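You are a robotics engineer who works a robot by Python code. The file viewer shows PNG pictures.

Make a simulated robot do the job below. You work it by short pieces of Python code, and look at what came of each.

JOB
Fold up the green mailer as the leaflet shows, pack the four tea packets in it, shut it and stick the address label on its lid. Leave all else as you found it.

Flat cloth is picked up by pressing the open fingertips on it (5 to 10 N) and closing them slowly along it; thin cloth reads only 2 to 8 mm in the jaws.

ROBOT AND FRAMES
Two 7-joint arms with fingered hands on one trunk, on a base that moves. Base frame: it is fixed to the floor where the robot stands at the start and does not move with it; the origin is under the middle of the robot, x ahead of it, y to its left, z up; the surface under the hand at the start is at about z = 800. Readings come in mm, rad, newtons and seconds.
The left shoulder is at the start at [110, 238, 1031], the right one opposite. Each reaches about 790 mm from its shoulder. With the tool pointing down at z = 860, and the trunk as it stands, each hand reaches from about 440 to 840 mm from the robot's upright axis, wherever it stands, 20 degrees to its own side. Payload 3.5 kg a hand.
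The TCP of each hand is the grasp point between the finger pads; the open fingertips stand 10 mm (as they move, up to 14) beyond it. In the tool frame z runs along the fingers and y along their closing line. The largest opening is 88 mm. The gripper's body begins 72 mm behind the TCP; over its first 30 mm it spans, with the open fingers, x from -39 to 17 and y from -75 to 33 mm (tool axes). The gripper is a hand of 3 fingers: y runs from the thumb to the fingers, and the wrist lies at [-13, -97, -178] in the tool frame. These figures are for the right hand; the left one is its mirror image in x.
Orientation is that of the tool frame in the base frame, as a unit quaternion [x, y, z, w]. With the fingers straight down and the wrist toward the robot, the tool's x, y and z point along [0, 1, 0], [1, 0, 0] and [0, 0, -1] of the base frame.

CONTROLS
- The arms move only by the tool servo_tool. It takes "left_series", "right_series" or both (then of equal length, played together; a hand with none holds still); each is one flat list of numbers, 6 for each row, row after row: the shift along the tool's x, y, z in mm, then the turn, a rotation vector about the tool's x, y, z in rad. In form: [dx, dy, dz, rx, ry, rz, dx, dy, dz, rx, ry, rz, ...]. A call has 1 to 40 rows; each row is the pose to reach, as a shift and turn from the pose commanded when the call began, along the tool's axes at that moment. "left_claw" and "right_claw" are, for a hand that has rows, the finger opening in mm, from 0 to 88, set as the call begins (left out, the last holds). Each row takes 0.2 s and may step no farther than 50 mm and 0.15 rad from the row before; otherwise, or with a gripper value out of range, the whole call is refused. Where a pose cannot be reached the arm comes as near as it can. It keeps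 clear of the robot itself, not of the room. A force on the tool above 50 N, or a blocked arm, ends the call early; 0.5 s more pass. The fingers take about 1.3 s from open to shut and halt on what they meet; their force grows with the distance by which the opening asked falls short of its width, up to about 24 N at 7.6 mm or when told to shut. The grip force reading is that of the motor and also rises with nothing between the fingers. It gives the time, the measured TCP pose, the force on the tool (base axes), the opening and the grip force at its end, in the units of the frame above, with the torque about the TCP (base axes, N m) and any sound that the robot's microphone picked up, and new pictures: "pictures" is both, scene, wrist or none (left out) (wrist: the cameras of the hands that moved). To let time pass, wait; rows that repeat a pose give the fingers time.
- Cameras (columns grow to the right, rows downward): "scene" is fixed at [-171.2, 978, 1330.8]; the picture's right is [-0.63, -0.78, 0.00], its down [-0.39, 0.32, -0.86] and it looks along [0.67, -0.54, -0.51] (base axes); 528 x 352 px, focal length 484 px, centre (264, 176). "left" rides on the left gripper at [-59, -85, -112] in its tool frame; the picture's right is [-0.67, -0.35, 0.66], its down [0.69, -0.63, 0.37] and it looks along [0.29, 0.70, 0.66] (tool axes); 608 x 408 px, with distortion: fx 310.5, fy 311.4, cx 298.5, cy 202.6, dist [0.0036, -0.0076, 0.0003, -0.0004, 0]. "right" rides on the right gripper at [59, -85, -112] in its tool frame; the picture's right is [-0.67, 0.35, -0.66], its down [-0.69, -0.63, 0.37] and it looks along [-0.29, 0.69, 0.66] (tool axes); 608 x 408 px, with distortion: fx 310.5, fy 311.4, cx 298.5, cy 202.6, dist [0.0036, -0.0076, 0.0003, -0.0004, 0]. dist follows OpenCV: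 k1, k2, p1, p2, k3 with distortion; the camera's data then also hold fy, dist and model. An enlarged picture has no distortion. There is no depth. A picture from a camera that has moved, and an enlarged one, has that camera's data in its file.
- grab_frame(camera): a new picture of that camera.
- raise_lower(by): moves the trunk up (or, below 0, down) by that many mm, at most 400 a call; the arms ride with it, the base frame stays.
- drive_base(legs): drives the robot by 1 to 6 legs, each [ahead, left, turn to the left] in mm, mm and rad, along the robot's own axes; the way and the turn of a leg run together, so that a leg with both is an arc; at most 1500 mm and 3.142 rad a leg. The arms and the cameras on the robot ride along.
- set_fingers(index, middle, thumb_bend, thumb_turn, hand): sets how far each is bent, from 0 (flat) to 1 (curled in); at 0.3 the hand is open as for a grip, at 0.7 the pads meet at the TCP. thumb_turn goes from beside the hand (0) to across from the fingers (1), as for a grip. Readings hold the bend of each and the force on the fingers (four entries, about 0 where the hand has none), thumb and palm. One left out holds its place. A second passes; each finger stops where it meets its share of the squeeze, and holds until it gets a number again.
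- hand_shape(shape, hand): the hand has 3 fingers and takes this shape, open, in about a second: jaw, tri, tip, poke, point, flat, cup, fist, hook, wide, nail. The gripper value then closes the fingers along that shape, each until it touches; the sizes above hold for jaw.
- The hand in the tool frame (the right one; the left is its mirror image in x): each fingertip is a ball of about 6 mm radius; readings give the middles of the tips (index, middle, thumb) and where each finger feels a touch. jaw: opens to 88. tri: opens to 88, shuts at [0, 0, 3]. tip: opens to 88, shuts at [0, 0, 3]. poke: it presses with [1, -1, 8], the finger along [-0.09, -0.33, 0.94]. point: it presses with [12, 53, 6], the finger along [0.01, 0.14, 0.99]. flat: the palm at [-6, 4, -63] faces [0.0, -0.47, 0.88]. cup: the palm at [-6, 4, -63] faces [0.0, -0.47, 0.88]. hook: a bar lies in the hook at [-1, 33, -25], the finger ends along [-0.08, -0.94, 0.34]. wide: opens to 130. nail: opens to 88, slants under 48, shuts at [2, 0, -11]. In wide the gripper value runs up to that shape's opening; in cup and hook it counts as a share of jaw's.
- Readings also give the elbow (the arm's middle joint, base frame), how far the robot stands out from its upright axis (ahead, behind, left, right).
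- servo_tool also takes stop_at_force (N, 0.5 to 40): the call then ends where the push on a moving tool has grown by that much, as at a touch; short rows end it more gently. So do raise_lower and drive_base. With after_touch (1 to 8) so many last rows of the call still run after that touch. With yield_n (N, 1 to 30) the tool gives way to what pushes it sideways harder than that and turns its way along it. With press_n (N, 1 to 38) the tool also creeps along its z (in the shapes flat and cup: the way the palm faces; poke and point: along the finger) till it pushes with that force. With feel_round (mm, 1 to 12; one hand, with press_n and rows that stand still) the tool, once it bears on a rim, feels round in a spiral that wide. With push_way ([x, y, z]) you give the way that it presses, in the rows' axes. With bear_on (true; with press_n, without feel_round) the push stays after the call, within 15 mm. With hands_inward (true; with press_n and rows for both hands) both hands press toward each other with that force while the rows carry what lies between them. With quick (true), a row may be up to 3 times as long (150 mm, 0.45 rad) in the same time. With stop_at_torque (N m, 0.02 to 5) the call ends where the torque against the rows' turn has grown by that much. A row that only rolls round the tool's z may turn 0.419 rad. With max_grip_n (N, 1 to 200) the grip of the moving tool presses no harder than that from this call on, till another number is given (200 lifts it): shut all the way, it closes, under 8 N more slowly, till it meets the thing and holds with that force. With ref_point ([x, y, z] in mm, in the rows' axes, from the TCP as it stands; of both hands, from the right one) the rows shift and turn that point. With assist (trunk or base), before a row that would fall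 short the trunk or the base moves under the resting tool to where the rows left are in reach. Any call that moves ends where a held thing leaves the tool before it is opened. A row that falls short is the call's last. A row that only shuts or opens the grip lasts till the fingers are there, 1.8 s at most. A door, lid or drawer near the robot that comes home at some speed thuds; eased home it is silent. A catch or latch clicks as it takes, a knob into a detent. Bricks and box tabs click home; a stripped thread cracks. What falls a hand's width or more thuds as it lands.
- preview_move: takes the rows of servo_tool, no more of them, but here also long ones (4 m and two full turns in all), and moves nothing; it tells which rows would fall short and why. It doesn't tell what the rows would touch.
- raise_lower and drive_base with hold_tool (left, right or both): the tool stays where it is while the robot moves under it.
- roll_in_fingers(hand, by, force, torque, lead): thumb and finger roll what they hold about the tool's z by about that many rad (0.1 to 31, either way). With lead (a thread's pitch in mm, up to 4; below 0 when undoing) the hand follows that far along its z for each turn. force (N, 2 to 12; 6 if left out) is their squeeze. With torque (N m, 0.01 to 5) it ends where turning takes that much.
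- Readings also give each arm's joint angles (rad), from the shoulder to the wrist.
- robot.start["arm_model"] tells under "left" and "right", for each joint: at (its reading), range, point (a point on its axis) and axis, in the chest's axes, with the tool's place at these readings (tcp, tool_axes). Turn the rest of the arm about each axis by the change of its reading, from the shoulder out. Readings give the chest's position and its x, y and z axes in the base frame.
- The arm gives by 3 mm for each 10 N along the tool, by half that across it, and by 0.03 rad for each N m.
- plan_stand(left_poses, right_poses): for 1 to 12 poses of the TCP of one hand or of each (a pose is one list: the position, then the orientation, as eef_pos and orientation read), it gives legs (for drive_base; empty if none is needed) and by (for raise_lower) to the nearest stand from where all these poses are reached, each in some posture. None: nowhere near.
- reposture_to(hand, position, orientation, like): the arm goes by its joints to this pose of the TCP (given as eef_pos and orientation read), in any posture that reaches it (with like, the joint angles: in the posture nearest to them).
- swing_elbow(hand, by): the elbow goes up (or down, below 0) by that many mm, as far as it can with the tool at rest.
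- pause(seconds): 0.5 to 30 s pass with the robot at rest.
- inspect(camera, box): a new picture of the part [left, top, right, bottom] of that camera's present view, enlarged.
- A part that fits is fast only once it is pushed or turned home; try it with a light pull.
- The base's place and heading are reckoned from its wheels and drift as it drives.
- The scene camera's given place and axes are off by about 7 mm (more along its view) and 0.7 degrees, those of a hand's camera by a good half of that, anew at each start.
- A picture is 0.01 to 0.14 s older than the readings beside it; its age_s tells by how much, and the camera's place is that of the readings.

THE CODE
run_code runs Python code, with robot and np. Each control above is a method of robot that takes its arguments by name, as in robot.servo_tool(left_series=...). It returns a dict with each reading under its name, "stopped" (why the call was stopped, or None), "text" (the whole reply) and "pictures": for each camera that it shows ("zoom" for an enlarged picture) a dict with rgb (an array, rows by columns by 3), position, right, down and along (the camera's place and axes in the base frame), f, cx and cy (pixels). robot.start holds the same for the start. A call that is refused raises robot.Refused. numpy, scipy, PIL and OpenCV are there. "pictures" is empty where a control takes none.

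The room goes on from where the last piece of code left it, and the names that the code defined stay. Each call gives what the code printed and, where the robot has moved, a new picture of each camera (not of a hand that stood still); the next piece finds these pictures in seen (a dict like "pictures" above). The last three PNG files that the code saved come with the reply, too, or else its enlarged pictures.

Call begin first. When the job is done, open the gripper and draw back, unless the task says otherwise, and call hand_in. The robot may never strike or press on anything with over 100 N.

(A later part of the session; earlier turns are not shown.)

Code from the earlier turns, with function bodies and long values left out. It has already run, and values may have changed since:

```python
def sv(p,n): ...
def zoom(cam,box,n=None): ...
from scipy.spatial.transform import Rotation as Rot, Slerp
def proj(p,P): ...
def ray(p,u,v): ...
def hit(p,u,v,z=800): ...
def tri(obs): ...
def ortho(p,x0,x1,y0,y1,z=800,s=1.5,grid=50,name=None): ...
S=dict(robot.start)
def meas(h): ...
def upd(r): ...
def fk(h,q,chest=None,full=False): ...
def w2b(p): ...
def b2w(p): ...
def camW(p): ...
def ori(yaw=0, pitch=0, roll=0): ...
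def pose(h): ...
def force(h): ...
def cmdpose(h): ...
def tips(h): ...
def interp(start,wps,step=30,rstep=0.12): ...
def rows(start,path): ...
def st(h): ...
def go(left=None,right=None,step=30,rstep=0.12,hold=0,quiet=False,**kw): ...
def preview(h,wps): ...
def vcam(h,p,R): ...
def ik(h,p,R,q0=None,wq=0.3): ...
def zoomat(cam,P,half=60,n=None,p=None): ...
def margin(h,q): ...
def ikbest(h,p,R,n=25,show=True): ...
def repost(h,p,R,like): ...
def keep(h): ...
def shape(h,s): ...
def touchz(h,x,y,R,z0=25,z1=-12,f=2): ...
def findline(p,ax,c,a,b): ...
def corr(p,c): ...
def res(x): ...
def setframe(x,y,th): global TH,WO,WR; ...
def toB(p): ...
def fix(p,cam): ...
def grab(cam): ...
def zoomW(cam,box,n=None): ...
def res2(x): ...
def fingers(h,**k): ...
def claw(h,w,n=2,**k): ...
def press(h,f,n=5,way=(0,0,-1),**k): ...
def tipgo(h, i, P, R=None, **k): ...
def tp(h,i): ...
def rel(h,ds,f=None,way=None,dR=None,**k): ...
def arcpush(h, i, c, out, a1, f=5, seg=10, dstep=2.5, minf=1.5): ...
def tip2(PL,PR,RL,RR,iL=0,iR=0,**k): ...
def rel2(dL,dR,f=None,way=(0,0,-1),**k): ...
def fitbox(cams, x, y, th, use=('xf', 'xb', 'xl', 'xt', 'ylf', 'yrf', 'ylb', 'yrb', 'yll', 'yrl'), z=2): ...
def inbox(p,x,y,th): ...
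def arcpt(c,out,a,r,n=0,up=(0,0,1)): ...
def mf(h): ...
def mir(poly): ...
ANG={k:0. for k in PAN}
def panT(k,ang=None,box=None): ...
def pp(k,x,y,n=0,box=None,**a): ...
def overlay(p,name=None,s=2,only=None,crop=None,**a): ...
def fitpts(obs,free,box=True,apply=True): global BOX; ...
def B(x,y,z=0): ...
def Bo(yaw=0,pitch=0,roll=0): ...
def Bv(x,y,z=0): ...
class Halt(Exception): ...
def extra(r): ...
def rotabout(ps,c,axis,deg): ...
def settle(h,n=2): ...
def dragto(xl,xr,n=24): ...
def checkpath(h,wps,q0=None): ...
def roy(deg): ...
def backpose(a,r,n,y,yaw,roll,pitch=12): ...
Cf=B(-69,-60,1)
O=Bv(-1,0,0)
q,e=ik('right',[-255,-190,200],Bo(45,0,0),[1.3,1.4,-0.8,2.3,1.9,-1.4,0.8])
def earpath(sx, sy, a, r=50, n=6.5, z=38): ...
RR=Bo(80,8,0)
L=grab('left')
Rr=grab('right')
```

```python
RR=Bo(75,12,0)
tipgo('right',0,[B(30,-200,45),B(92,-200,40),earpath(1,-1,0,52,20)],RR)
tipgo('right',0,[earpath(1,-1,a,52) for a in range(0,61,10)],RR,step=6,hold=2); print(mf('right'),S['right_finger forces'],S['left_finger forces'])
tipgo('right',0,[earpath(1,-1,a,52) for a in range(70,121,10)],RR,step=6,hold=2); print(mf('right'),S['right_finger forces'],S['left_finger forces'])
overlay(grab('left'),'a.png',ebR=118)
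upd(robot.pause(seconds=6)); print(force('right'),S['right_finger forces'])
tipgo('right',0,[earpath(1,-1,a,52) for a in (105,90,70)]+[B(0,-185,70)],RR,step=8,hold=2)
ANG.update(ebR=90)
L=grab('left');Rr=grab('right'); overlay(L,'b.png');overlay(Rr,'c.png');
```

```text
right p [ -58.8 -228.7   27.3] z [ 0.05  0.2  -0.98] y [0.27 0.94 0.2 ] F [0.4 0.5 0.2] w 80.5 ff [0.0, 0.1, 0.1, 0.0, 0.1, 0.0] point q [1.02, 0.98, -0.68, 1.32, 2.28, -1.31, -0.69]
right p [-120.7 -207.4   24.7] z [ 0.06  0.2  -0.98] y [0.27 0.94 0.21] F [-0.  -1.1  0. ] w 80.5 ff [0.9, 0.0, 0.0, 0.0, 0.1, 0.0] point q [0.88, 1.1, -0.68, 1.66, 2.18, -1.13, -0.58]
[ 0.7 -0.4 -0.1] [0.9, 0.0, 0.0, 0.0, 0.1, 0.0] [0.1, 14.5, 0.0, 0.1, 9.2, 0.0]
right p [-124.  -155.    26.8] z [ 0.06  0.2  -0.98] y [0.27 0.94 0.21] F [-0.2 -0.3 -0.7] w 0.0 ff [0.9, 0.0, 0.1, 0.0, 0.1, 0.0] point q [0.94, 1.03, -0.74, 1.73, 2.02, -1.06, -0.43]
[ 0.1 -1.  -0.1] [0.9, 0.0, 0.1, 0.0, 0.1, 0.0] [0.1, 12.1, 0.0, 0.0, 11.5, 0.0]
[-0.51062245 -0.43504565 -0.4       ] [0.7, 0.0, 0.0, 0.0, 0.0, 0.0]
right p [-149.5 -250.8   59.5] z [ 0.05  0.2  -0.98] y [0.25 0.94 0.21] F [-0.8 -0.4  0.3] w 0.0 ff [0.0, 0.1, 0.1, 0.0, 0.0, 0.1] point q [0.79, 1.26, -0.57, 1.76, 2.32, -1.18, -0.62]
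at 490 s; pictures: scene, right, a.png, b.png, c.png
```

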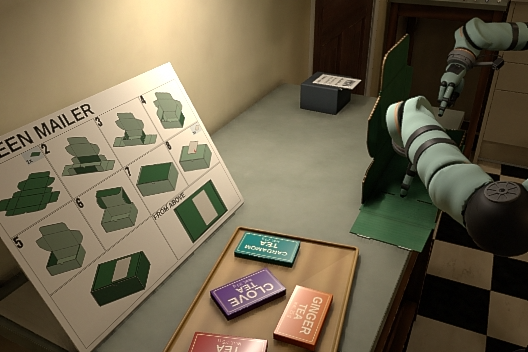

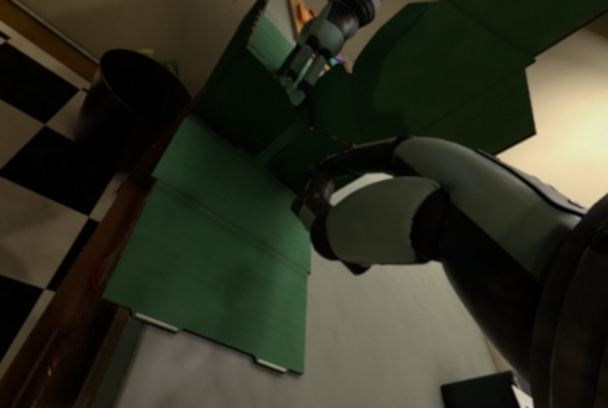

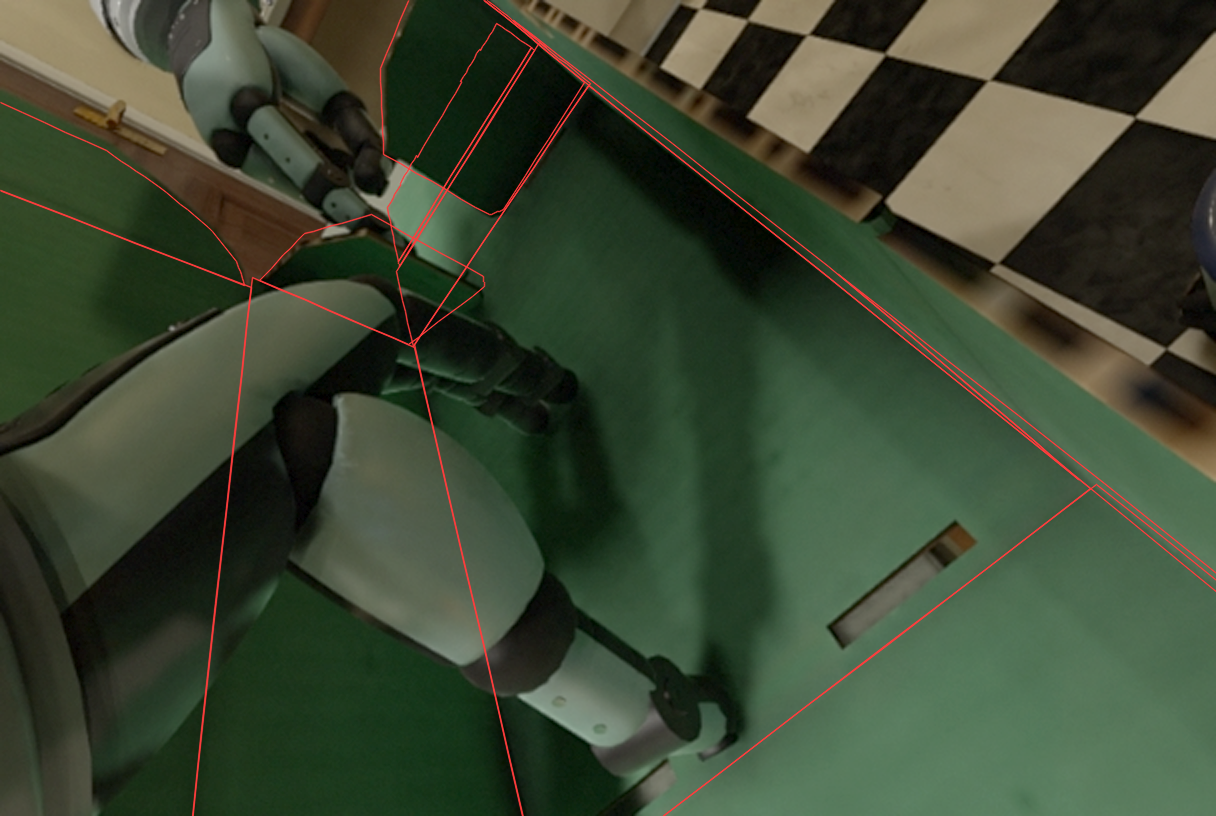

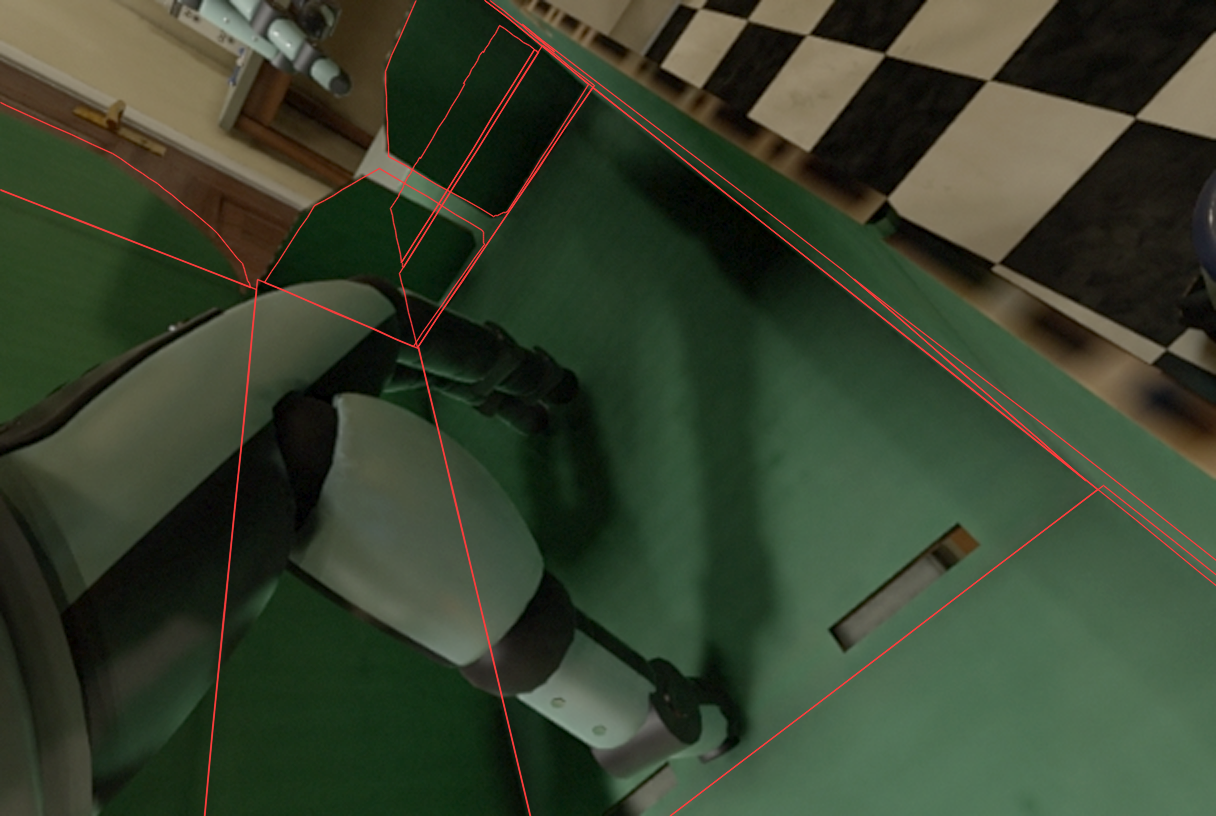

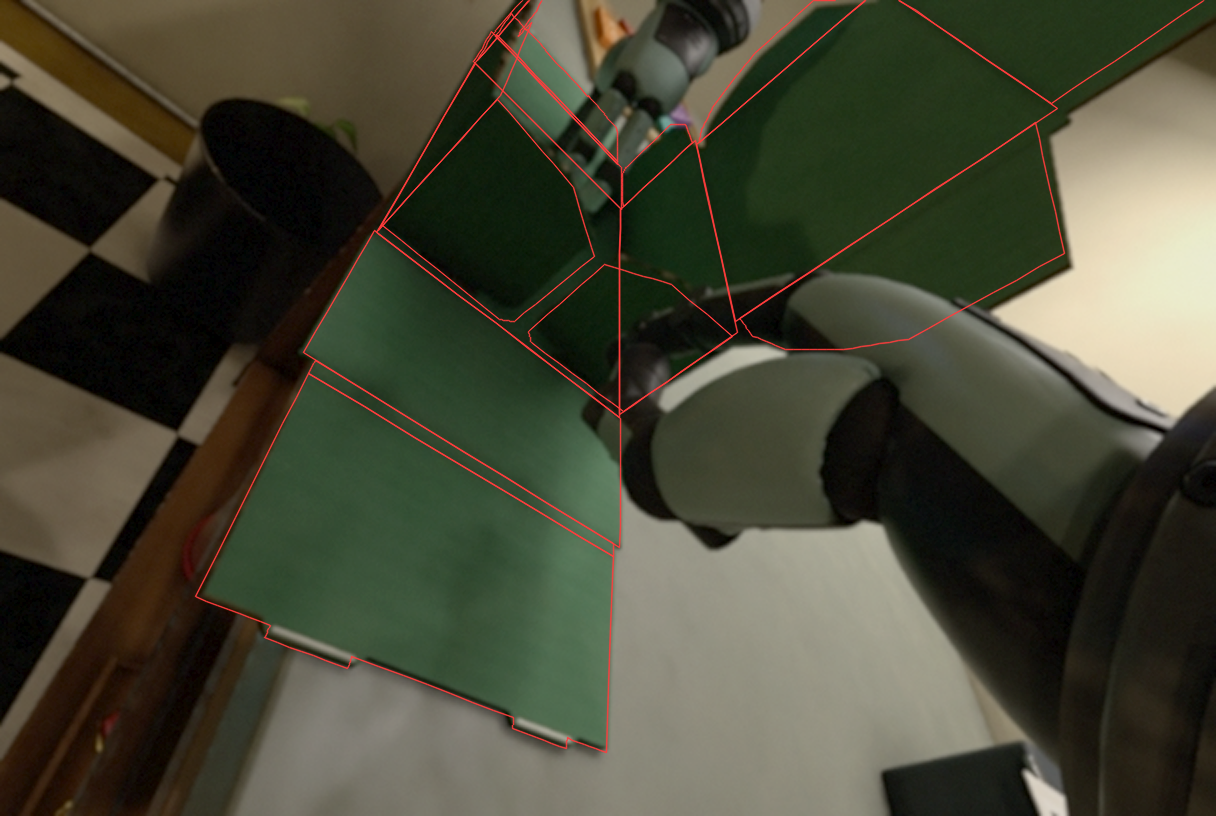

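```python
ANG.update(ebR=93,back=90,lid=-4)
RL=Bo(-90,1,5)
go(left=[(pose('left')[0]+[0,0,30],RL),(B(-8,75,110),RL),(B(-20,215,130),Bo(-75,0,0))],right=(B(-10,-220,110),Bo(80,0,0)))
shape('left','point'); shape('right','jaw')
RH=Bo(90,1,-5); print(RH[:,2])
go(right=[(B(-8,-120,110),RH),(B(-5,-25,105),RH),(B(3,-25,50),RH),(B(3,-25,16),RH)])
press('right',20,n=8,bear_on=True); print(S['right_finger forces'],S['left_fingertips'])
overlay(grab('left'),'a.png');overlay(grab('right'),'b.png');
```

```text
left p [-160.8  202.8  126. ] z [-0.    0.01 -1.  ] y [ 0.25 -0.97 -0.01] F [ 0.1  0.2 -0.2] w 86.8 ff [0.1, 0.1, 0.0, 0.1, 0.0, 0.0] jaw q [1.16, 1.39, -0.79, 1.94, 2.27, -1.28, -0.2]
right p [-155.7 -232.3  110.4] z [ 0. -0. -1.] y [ 0.19  0.98 -0.  ] F [-0.9 -0.8 -0.2] w 0.0 ff [0.1, 0.0, 0.0, 0.0, 0.0, 0.0] point q [1.07, 1.3, -0.7, 1.84, 2.3, -1.4, -0.31]
left point [[-12.4, 56.4, -1.6], [7.9, -7.0, -43.1], [-16.1, 28.9, -21.4]] [0.25, 0.96, 0.99, 0.62]
right jaw [[5.0, 50.6, 1.2], [-9.2, 40.8, 3.6], [0.7, -45.0, 3.3]] [0.3, 0.38, 0.35, 0.97]
[ 0.08734171  0.01642625 -0.99604297]
right p [-141.4  -37.2   15.8] z [ 0.08  0.02 -1.  ] y [0.01 1.   0.02] F [-0.4 -0.3 -1. ] w 81.6 ff [0.1, 0.1, 0.0, 0.0, 0.0, 0.0] jaw q [1.19, 0.74, -0.95, 1.69, 1.82, -1.23, -0.25]
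right p [-140.1  -37.2    9.7] z [ 0.09  0.03 -1.  ] y [0.01 1.   0.03] F [-0.1 -5.8 22.7] w 81.1 ff [0.1, 11.9, 0.0, 0.0, 10.4, 0.0] jaw q [1.18, 0.74, -0.95, 1.68, 1.81, -1.22, -0.27]
[[-143.5, 12.7, 8.7], [-130.0, 12.3, 7.6], [-140.0, -87.1, 7.3]]
[0.1, 11.9, 0.0, 0.0, 10.4, 0.0] [[-11.5, 53.1, -0.1], [8.6, -6.1, -47.8], [-15.3, 26.4, -22.6]]
at 504 s; pictures: scene, right, left, a.png, b.png
```

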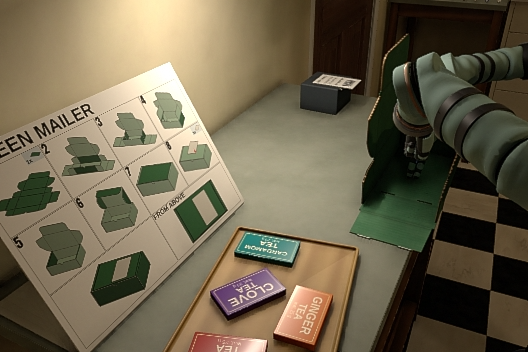

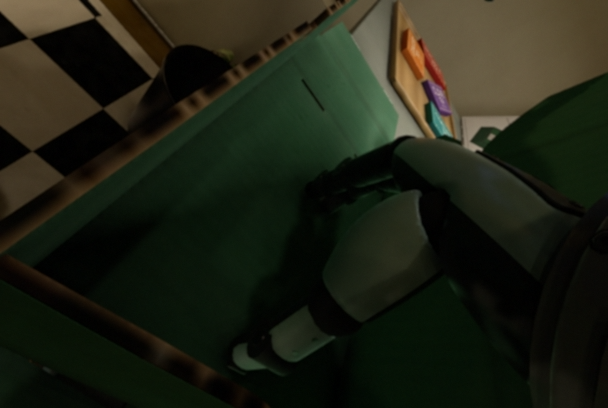

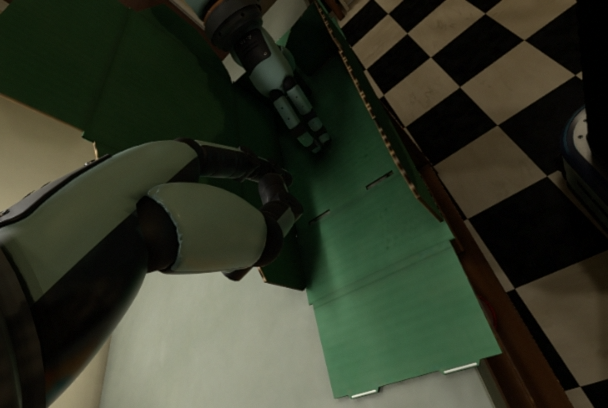

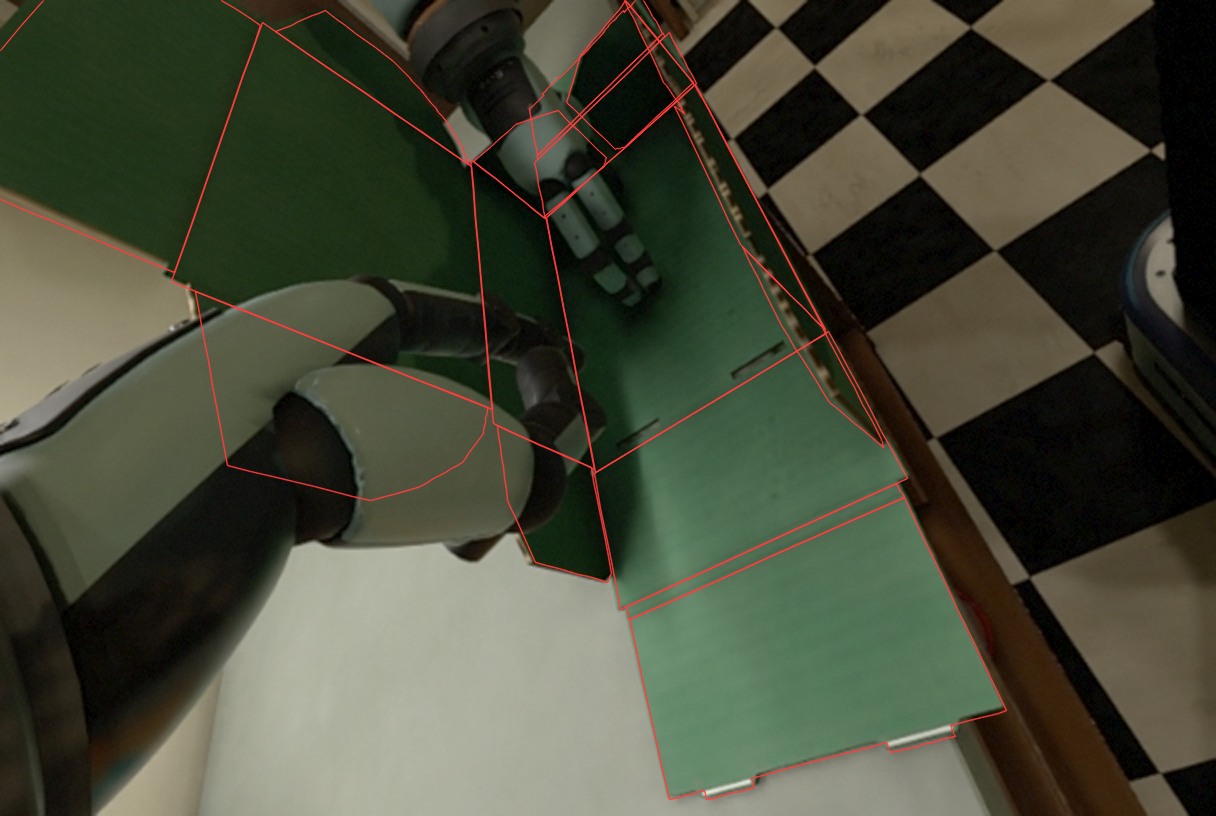

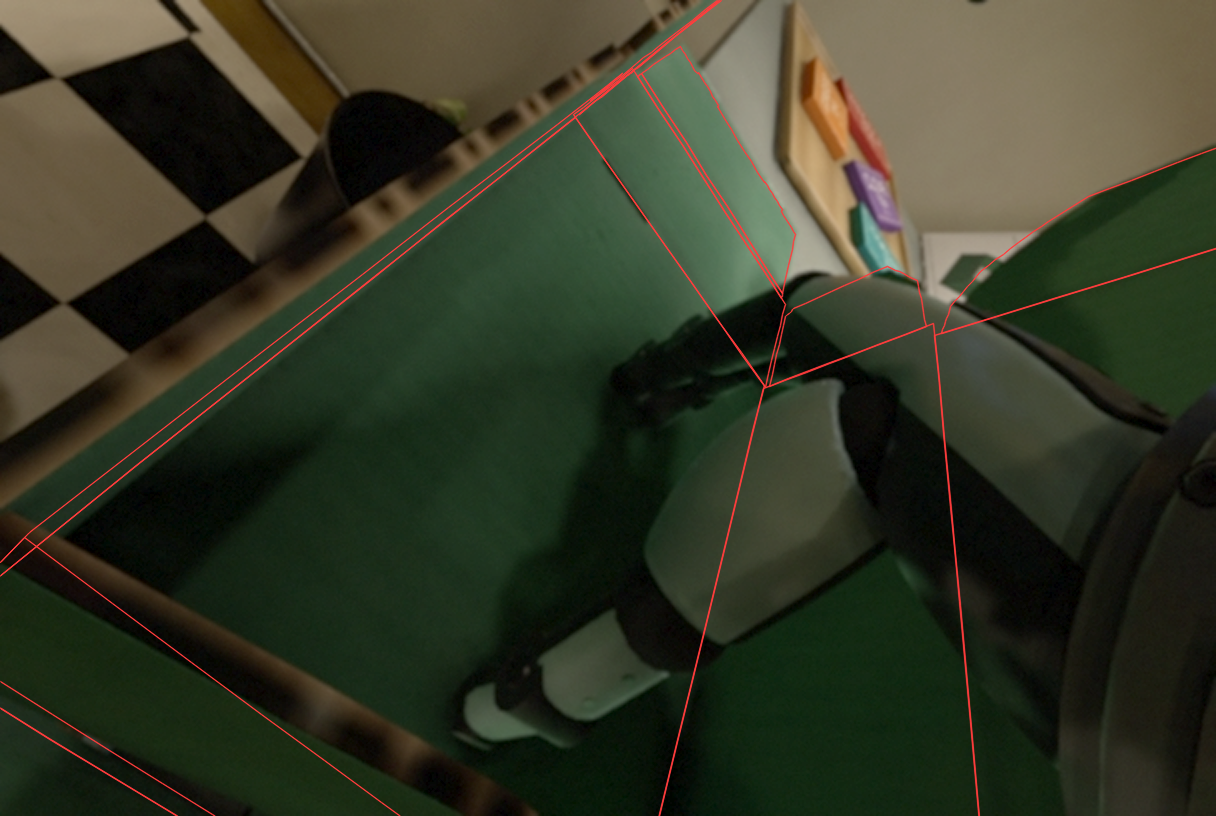

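```python
ANG.update(front=88.5,back=88.5,lid=-3)
RL=Bo(-80,8,0)
tipgo('left',0,[B(-92,190,100),B(-92,175,70),earpath(-1,1,0,50,22)],RL)
tipgo('left',0,[earpath(-1,1,a) for a in range(0,122,11)],RL,step=6,hold=2); print(mf('left'),S['left_finger forces'],S['right_finger forces'])
upd(robot.pause(seconds=6))
tipgo('left',0,[earpath(-1,1,a) for a in (105,90,70)]+[B(-10,175,55)],RL,step=8,quiet=True)
RL=Bo(-75,12,0)
tipgo('left',0,[B(30,200,45),B(92,200,40),earpath(1,1,0,52,20)],RL)
tipgo('left',0,[earpath(1,1,a,52) for a in range(0,121,10)],RL,step=6,hold=2); print(mf('left'),S['left_finger forces'],S['right_finger forces'])
upd(robot.pause(seconds=6))
tipgo('left',0,[earpath(1,1,a,52) for a in (105,90,70)]+[B(0,185,70),B(10,170,130)],RL,step=10,hold=2)
ANG.update(efL=90,ebL=90)
L=grab('left');Rr=grab('right'); overlay(L,'a.png');overlay(Rr,'b.png');
```

```text
left p [-228.9  203.2   32.7] z [ 0.02 -0.14 -0.99] y [ 0.16 -0.98  0.14] F [ 0.   0.1 -0.7] w 0.0 ff [0.1, 0.0, 0.0, 0.1, 0.0, 0.1] point q [0.74, 1.46, -0.74, 2.1, 2.2, -0.91, -0.62]
left p [-161.5  131.5   29.7] z [ 0.02 -0.14 -0.99] y [ 0.16 -0.98  0.14] F [ 0.8  1.1 -0.3] w 80.7 ff [1.0, 0.0, 0.1, 0.1, 0.0, 0.0] point q [1.01, 1.15, -0.88, 1.89, 2.03, -1.01, -0.39]
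[-0.1  0.9 -0.3] [1.0, 0.0, 0.1, 0.1, 0.0, 0.0] [0.0, 10.7, 0.0, 0.1, 8.9, 0.1]
left p [-51.9 200.1  26.7] z [ 0.05 -0.21 -0.98] y [ 0.24 -0.95  0.21] F [ 0.1 -0.9  0.5] w 0.3 ff [0.0, 0.0, 0.0, 0.1, 0.0, 0.1] point q [1.06, 1.02, -0.79, 1.32, 2.34, -1.22, -0.74]
left p [-123.4  131.4   26.9] z [ 0.05 -0.2  -0.98] y [ 0.24 -0.95  0.2 ] F [ 0.7  1.4 -0.1] w 0.3 ff [0.8, 0.1, 0.0, 0.0, 0.0, 0.1] point q [1.01, 1.1, -0.88, 1.75, 2.06, -0.95, -0.47]
[-0.   0.8 -0.2] [0.8, 0.1, 0.0, 0.0, 0.0, 0.1] [0.1, 7.9, 0.1, 0.1, 11.9, 0.0]
left p [-133.3  208.5  118.3] z [ 0.06 -0.2  -0.98] y [ 0.24 -0.95  0.21] F [-0.3  0.2 -0.8] w 0.0 ff [0.0, 0.0, 0.1, 0.0, 0.0, 0.0] point q [1.02, 1.36, -0.72, 1.8, 2.41, -1.14, -0.53]
at 542 s; pictures: scene, left, a.png, b.png
```

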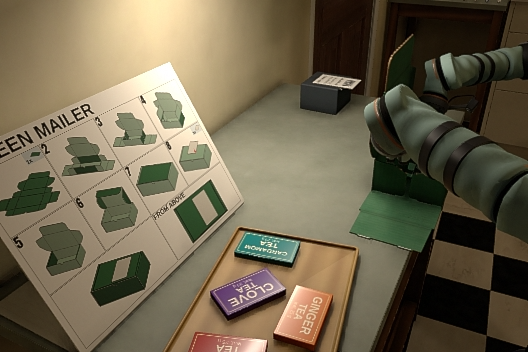

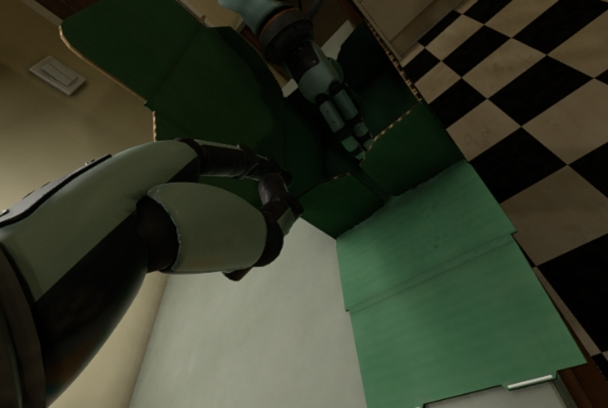

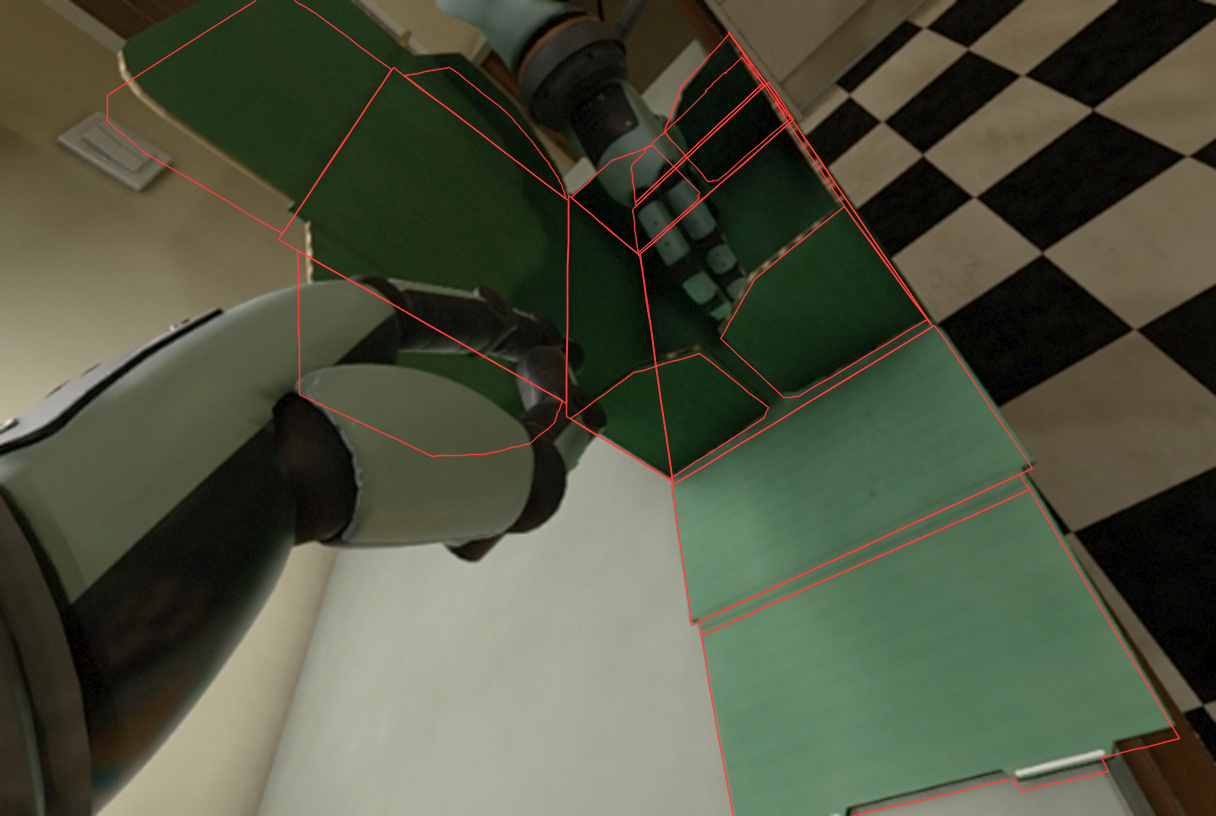

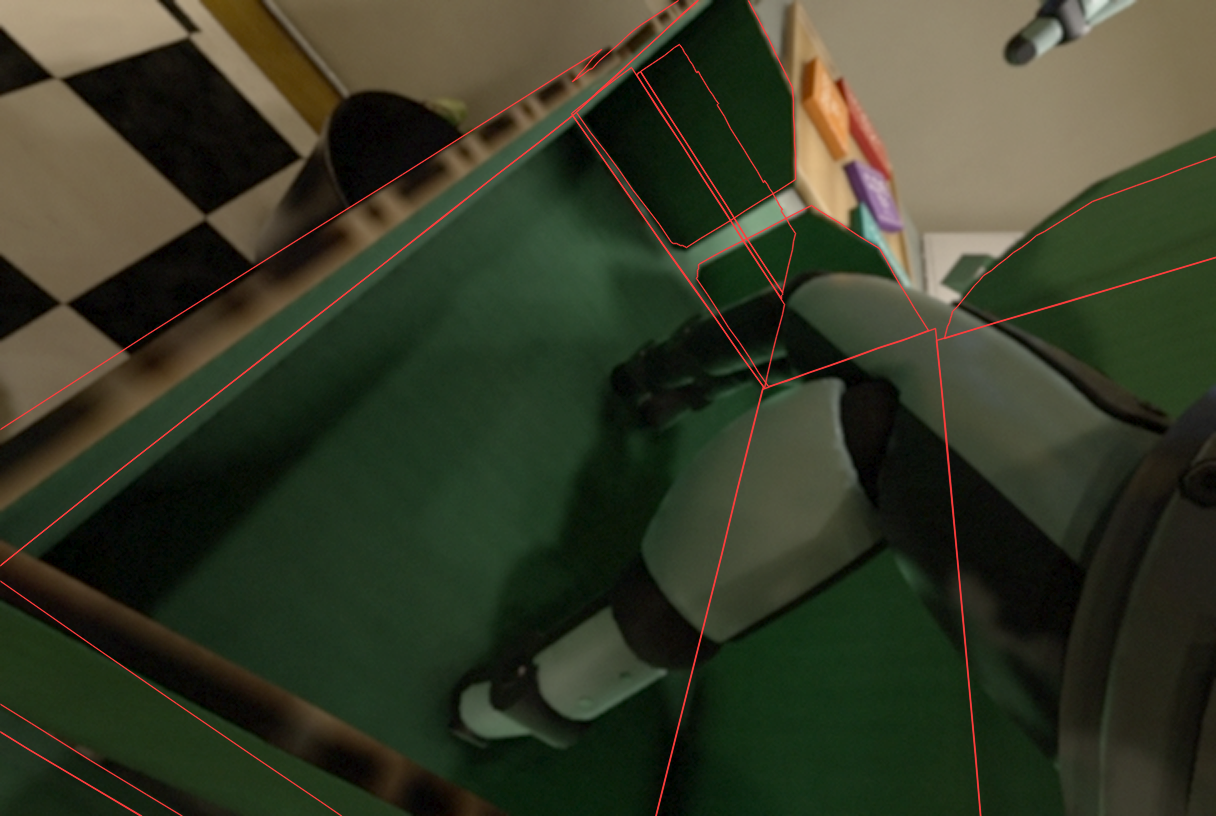

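```python
go(left=(B(-40,220,110),Bo(-40,0,0)),quiet=True)
shape('left','nail'); claw('left',48); fingers('left',index=0.93)
def rox(deg): return Rot.from_rotvec(np.radians(deg)*Bv(1,0,0)).as_matrix()
def hookpose(h,a,x=-62,r=64,n=7.5,k=0.85):
    sy=1 if h=='left' else -1
    R=rox(sy*max(a,0)*k)@Bo(-sy*20,12,0); P=arcpt(B(x,112*sy,1),Bv(0,sy,0),a,r,n)
    return (P-R@np.array(S[h+'_fingertips'][2]),R)
checkpath('left',[hookpose('left',0,-95,n=-50),hookpose('left',0,-95,n=11),hookpose('left',0,n=11),hookpose('left',30),hookpose('left',56)])
```

```text
left nail [[-1.0, 49.5, 2.4], [7.2, -3.9, -40.3], [-1.5, -43.4, 2.8]] [0.3, 0.94, 0.33, 0.95]
left w 46.8 [[-0.7, 29.3, -11.0], [6.7, -3.0, -40.0], [-1.1, -29.3, -10.8]] [0.0, 0.0, 0.1, 0.0, 0.0, 0.1]
left [[-4.8, -1.5, -23.6], [6.7, -3.0, -40.0], [-1.1, -29.3, -10.8]] [0.83, 0.93, 0.38, 1.0] [0.1, 0.1, 0.1, 0.0, 0.0, 0.0]
[-207.  155.   47.] e 0.0 m 0.03 [ 0.77  1.22 -0.8   2.48  0.86 -1.4   1.52]
[-207.  155.  -14.] e 0.0 m 0.14 [ 0.65  1.14 -0.88  2.37  0.61 -1.28  1.47]
[-174.  155.  -14.] e 0.0 m 0.25 [ 0.72  1.11 -0.89  2.27  0.66 -1.22  1.41]
[-174.  153.   18.] e 0.0 m 0.22 [ 0.98  0.93 -1.    2.29  1.   -1.98  1.5 ]
[-174.  139.   40.] e 0.0 m 0.23 [ 1.22  0.74 -1.21  2.18  1.43 -2.63  1.82]
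at 550 s; pictures: scene, left
```

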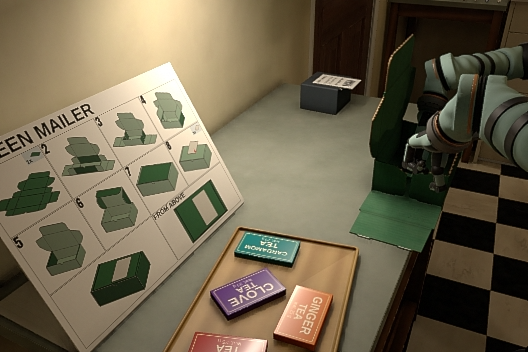

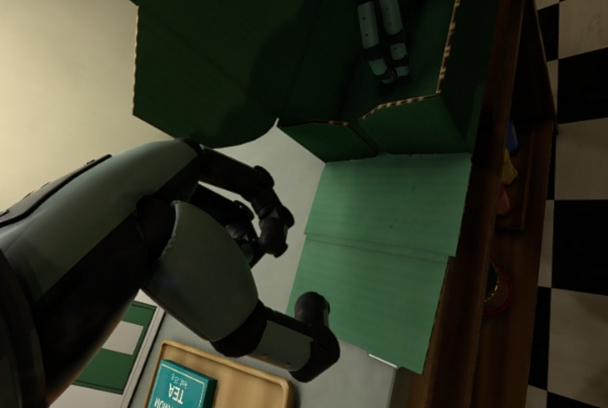

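```python
def hookpose(h,a,x=-62,r=64,n=7.5,k=0.7):
    sy=1 if h=='left' else -1
    R=rox(sy*max(a,0)*k)@Bo(-sy*22,12,0); P=arcpt(B(x,112*sy,1),Bv(0,sy,0),a,r,n)
    return (P-R@np.array(S[h+'_fingertips'][2]),R)
go(left=[hookpose('left',0,-70,n=-45),hookpose('left',0,-84,n=-15)])
go(left=[hookpose('left',0,-84,n=10),hookpose('left',0,-61,n=10)],step=4,stop_at_force=4); tp('left',2)
zoomat('left',tips('left')[2],100,'a.png')
xh=(tips('left')[2]-B(0,0,0))@Bv(1,0,0); print(xh)
go(left=[hookpose('left',a,xh) for a in (5,10,15,20)],step=6,hold=2); print(mf('left'),S['left_finger forces'],S['right_finger forces'])
```

```text
left p [-197.2  154.1   11. ] z [ 0.19 -0.08 -0.98] y [ 0.9  -0.38  0.21] F [-0.1  0.4  0.2] w 17.0 ff [0.0, 0.0, 0.0, 0.0, 0.0, 0.0] fingers q [0.83, 1.24, -0.98, 2.4, 0.69, -1.24, 1.52]
left p [-174.5  152.4  -14.4] z [ 0.19 -0.08 -0.98] y [ 0.9  -0.38  0.21] F [-3.7  0.4 -0.1] w 17.6 ff [0.0, 0.0, 0.0, 0.0, 3.3, 0.1] fingers q [0.82, 1.17, -1.0, 2.28, 0.64, -1.16, 1.46]
left tip [-204.7  163.6  -10.4] F [-3.7  0.4 -0.1] ff [0.0, 0.0, 0.0, 0.0, 3.3, 0.1] touch [None, None, [5.1, -39.2, -25.1]]
-63.66996501236868
left p [-174.2  154.5   10.5] z [ 0.2   0.16 -0.97] y [ 0.9  -0.41  0.12] F [-1.  -1.1 -1.6] w 17.7 ff [0.0, 0.1, 0.0, 0.1, 2.5, 0.0] fingers q [0.99, 1.1, -1.07, 2.33, 0.85, -1.57, 1.49]
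[-0.6 -0.1 -2.5] [0.0, 0.1, 0.0, 0.1, 2.5, 0.0] [0.0, 9.9, 0.0, 0.0, 9.8, 0.0]
at 559 s; pictures: scene, left, a.png
```

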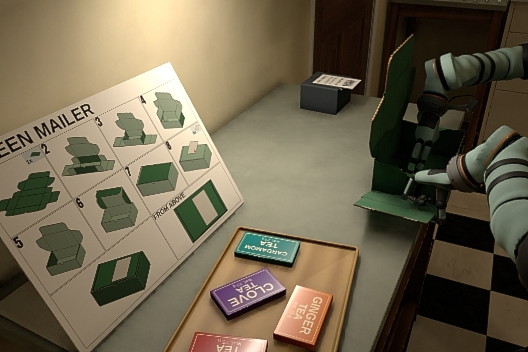

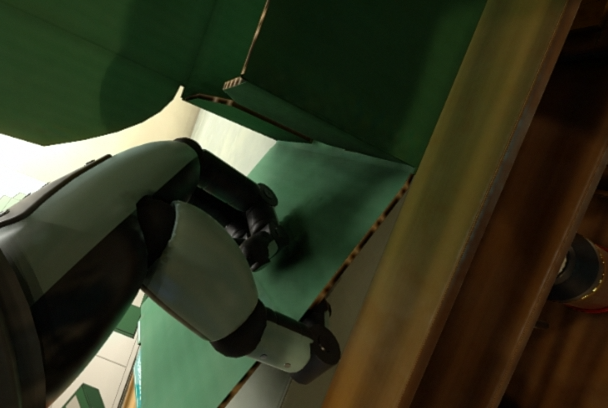

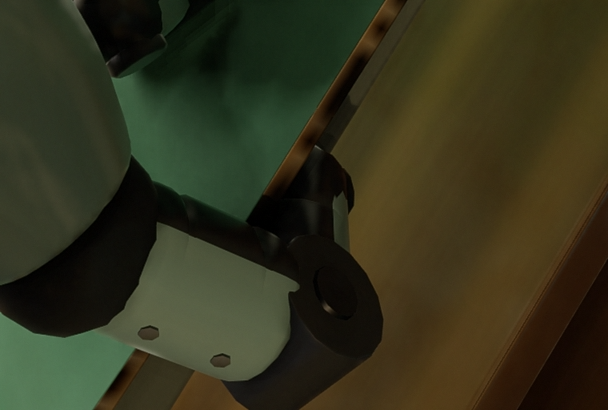

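```python
go(left=[hookpose('left',a,xh) for a in (25,30,35,40)],step=6,hold=2); print(mf('left'),S['left_finger forces'],S['right_finger forces'])
go(left=[hookpose('left',a,xh) for a in (45,50,55,59)],step=6,hold=2); print(mf('left'),S['left_finger forces'],S['right_finger forces'])
overlay(grab('left'),'a.png',sL=58)
upd(robot.pause(seconds=7))
go(left=[hookpose('left',a,xh) for a in (50,40,30,20,16)]+[hookpose('left',16,-88)],step=6,hold=2); print(mf('left'),S['left_finger forces'])
ANG['sL']=32
overlay(grab('left'),'b.png');overlay(grab('right'),'c.png');
```

```text
left p [-175.7  143.9   25.1] z [ 0.19  0.38 -0.9 ] y [ 0.9  -0.43  0.01] F [-3.5  2.2 -1.3] w 17.8 ff [0.0, 0.0, 0.0, 0.0, 4.4, 0.0] fingers q [1.13, 0.96, -1.13, 2.3, 1.08, -1.98, 1.56]
[-2.   2.  -1.1] [0.0, 0.0, 0.0, 0.0, 4.4, 0.0] [0.1, 10.2, 0.1, 0.0, 9.6, 0.0]
left p [-172.3  132.3   41. ] z [ 0.2   0.59 -0.78] y [ 0.9  -0.42 -0.08] F [-2.   2.2 -0.9] w 18.1 ff [0.5, 0.0, 0.0, 0.1, 3.1, 0.1] fingers q [1.26, 0.8, -1.22, 2.22, 1.33, -2.4, 1.73]
[-2.1  1.8 -0.7] [0.5, 0.0, 0.0, 0.1, 3.1, 0.1] [0.1, 10.0, 0.0, 0.0, 9.2, 0.0]
left p [-199.9  152.8    3.7] z [ 0.19  0.11 -0.98] y [ 0.91 -0.4   0.13] F [-0.2 -0.1  1. ] w 18.1 ff [0.1, 0.7, 0.0, 0.0, 0.0, 0.1] fingers q [0.92, 1.13, -1.05, 2.4, 0.81, -1.56, 1.54]
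[ 0.2 -0.2  0.3] [0.1, 0.7, 0.0, 0.0, 0.0, 0.1]
at 576 s; pictures: scene, left, a.png, b.png, c.png
```

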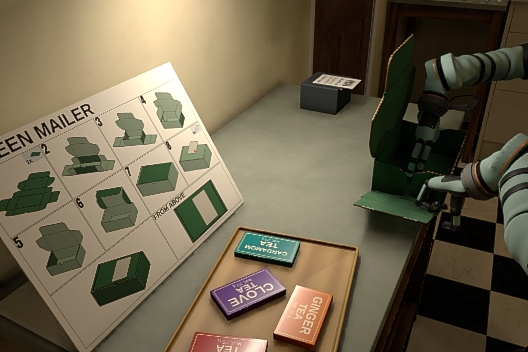

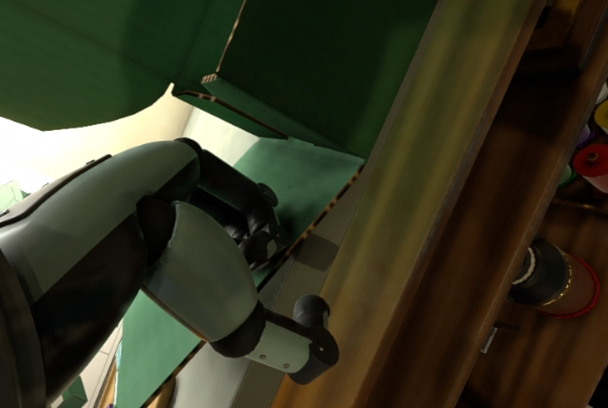

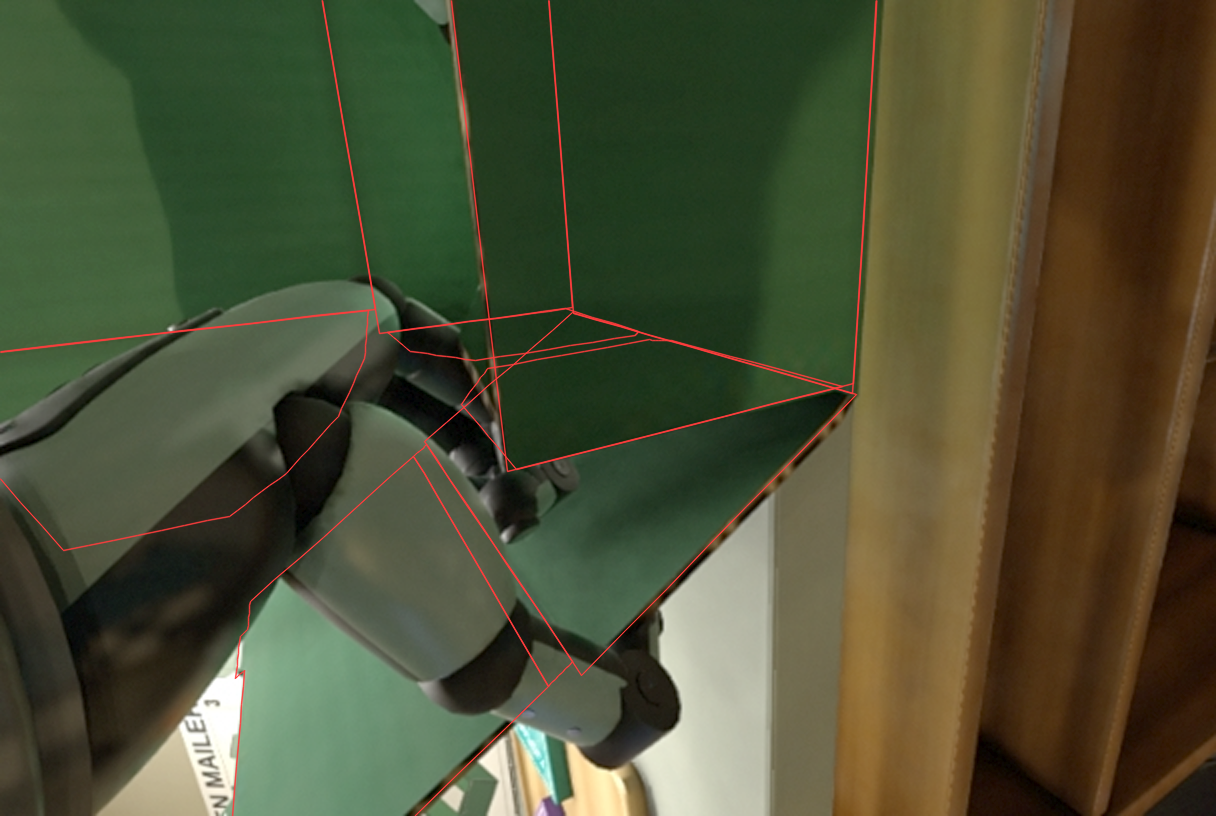

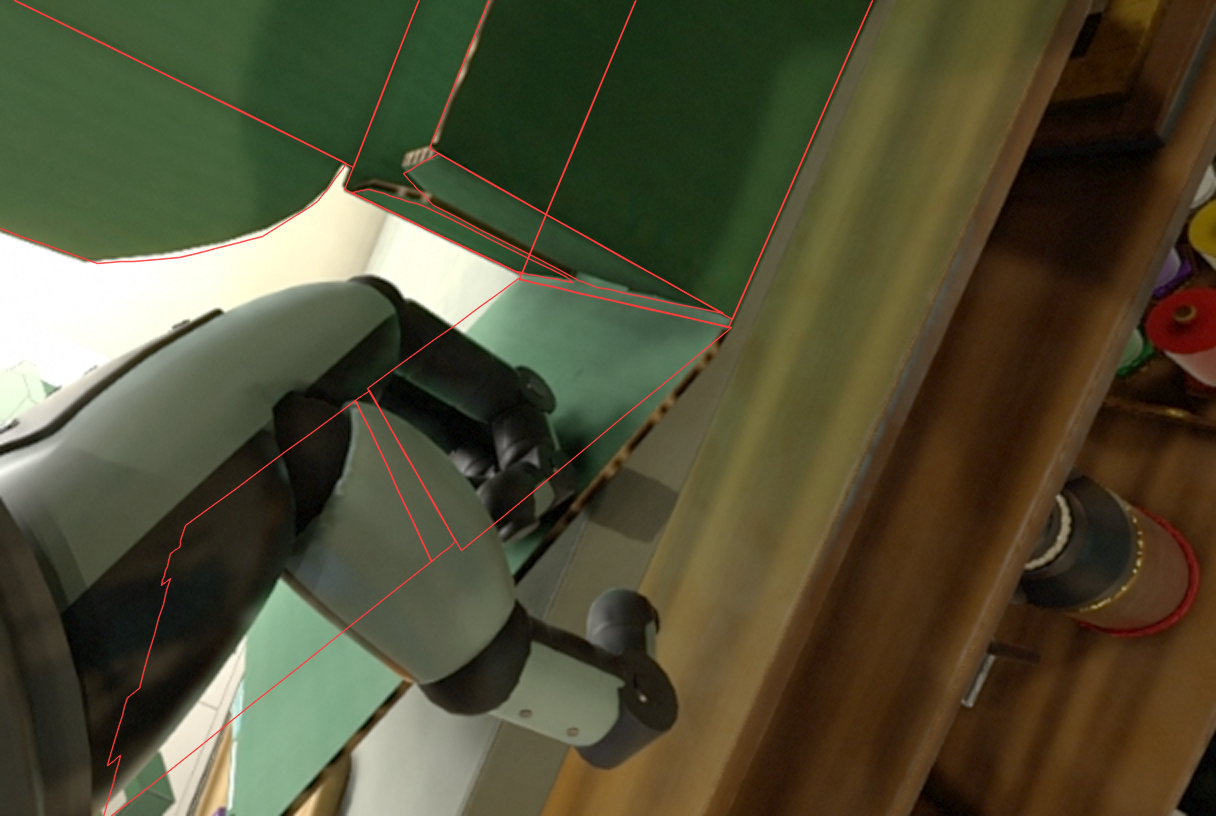

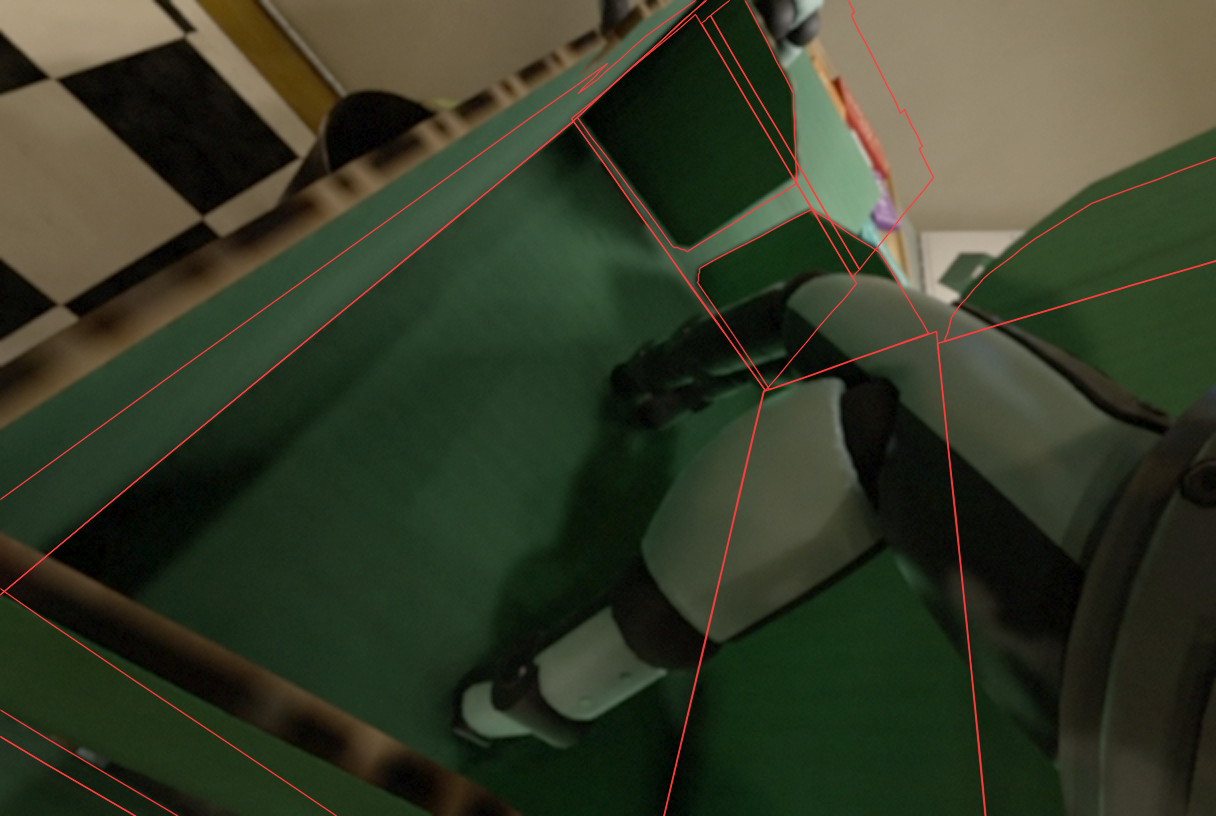

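```python
p,R=pose('left'); go(left=[(p+[0,0,25],R),(p+[5,30,90],Bo(-35,5,0)),(B(-20,260,150),Bo(-65,0,0))])
shape('left','flat'); upd(robot.pause(seconds=0.8)); print(S['left_fingertips'])
L=grab('left');Rr=grab('right'); overlay(L,'a.png');overlay(Rr,'b.png');
```

```text
left p [-160.4  248.4  150.9] z [ 0.   -0.01 -1.  ] y [ 0.41 -0.91  0.01] F [-0.6 -0.1  0.1] w 18.1 ff [0.1, 0.0, 0.0, 0.1, 0.0, 0.0] fingers q [1.14, 1.56, -0.79, 1.94, 2.32, -1.2, -0.2]
left flat [[-8.2, 75.2, -15.1], [9.6, 86.1, -13.2], [-43.0, 40.3, -37.5]] [0.05, 0.03, 0.76, 0.28]
[[-9.9, 80.7, -21.1], [9.3, 89.9, -16.3], [-32.7, 48.1, -39.2]]
at 583 s; pictures: scene, left, a.png, b.png
```

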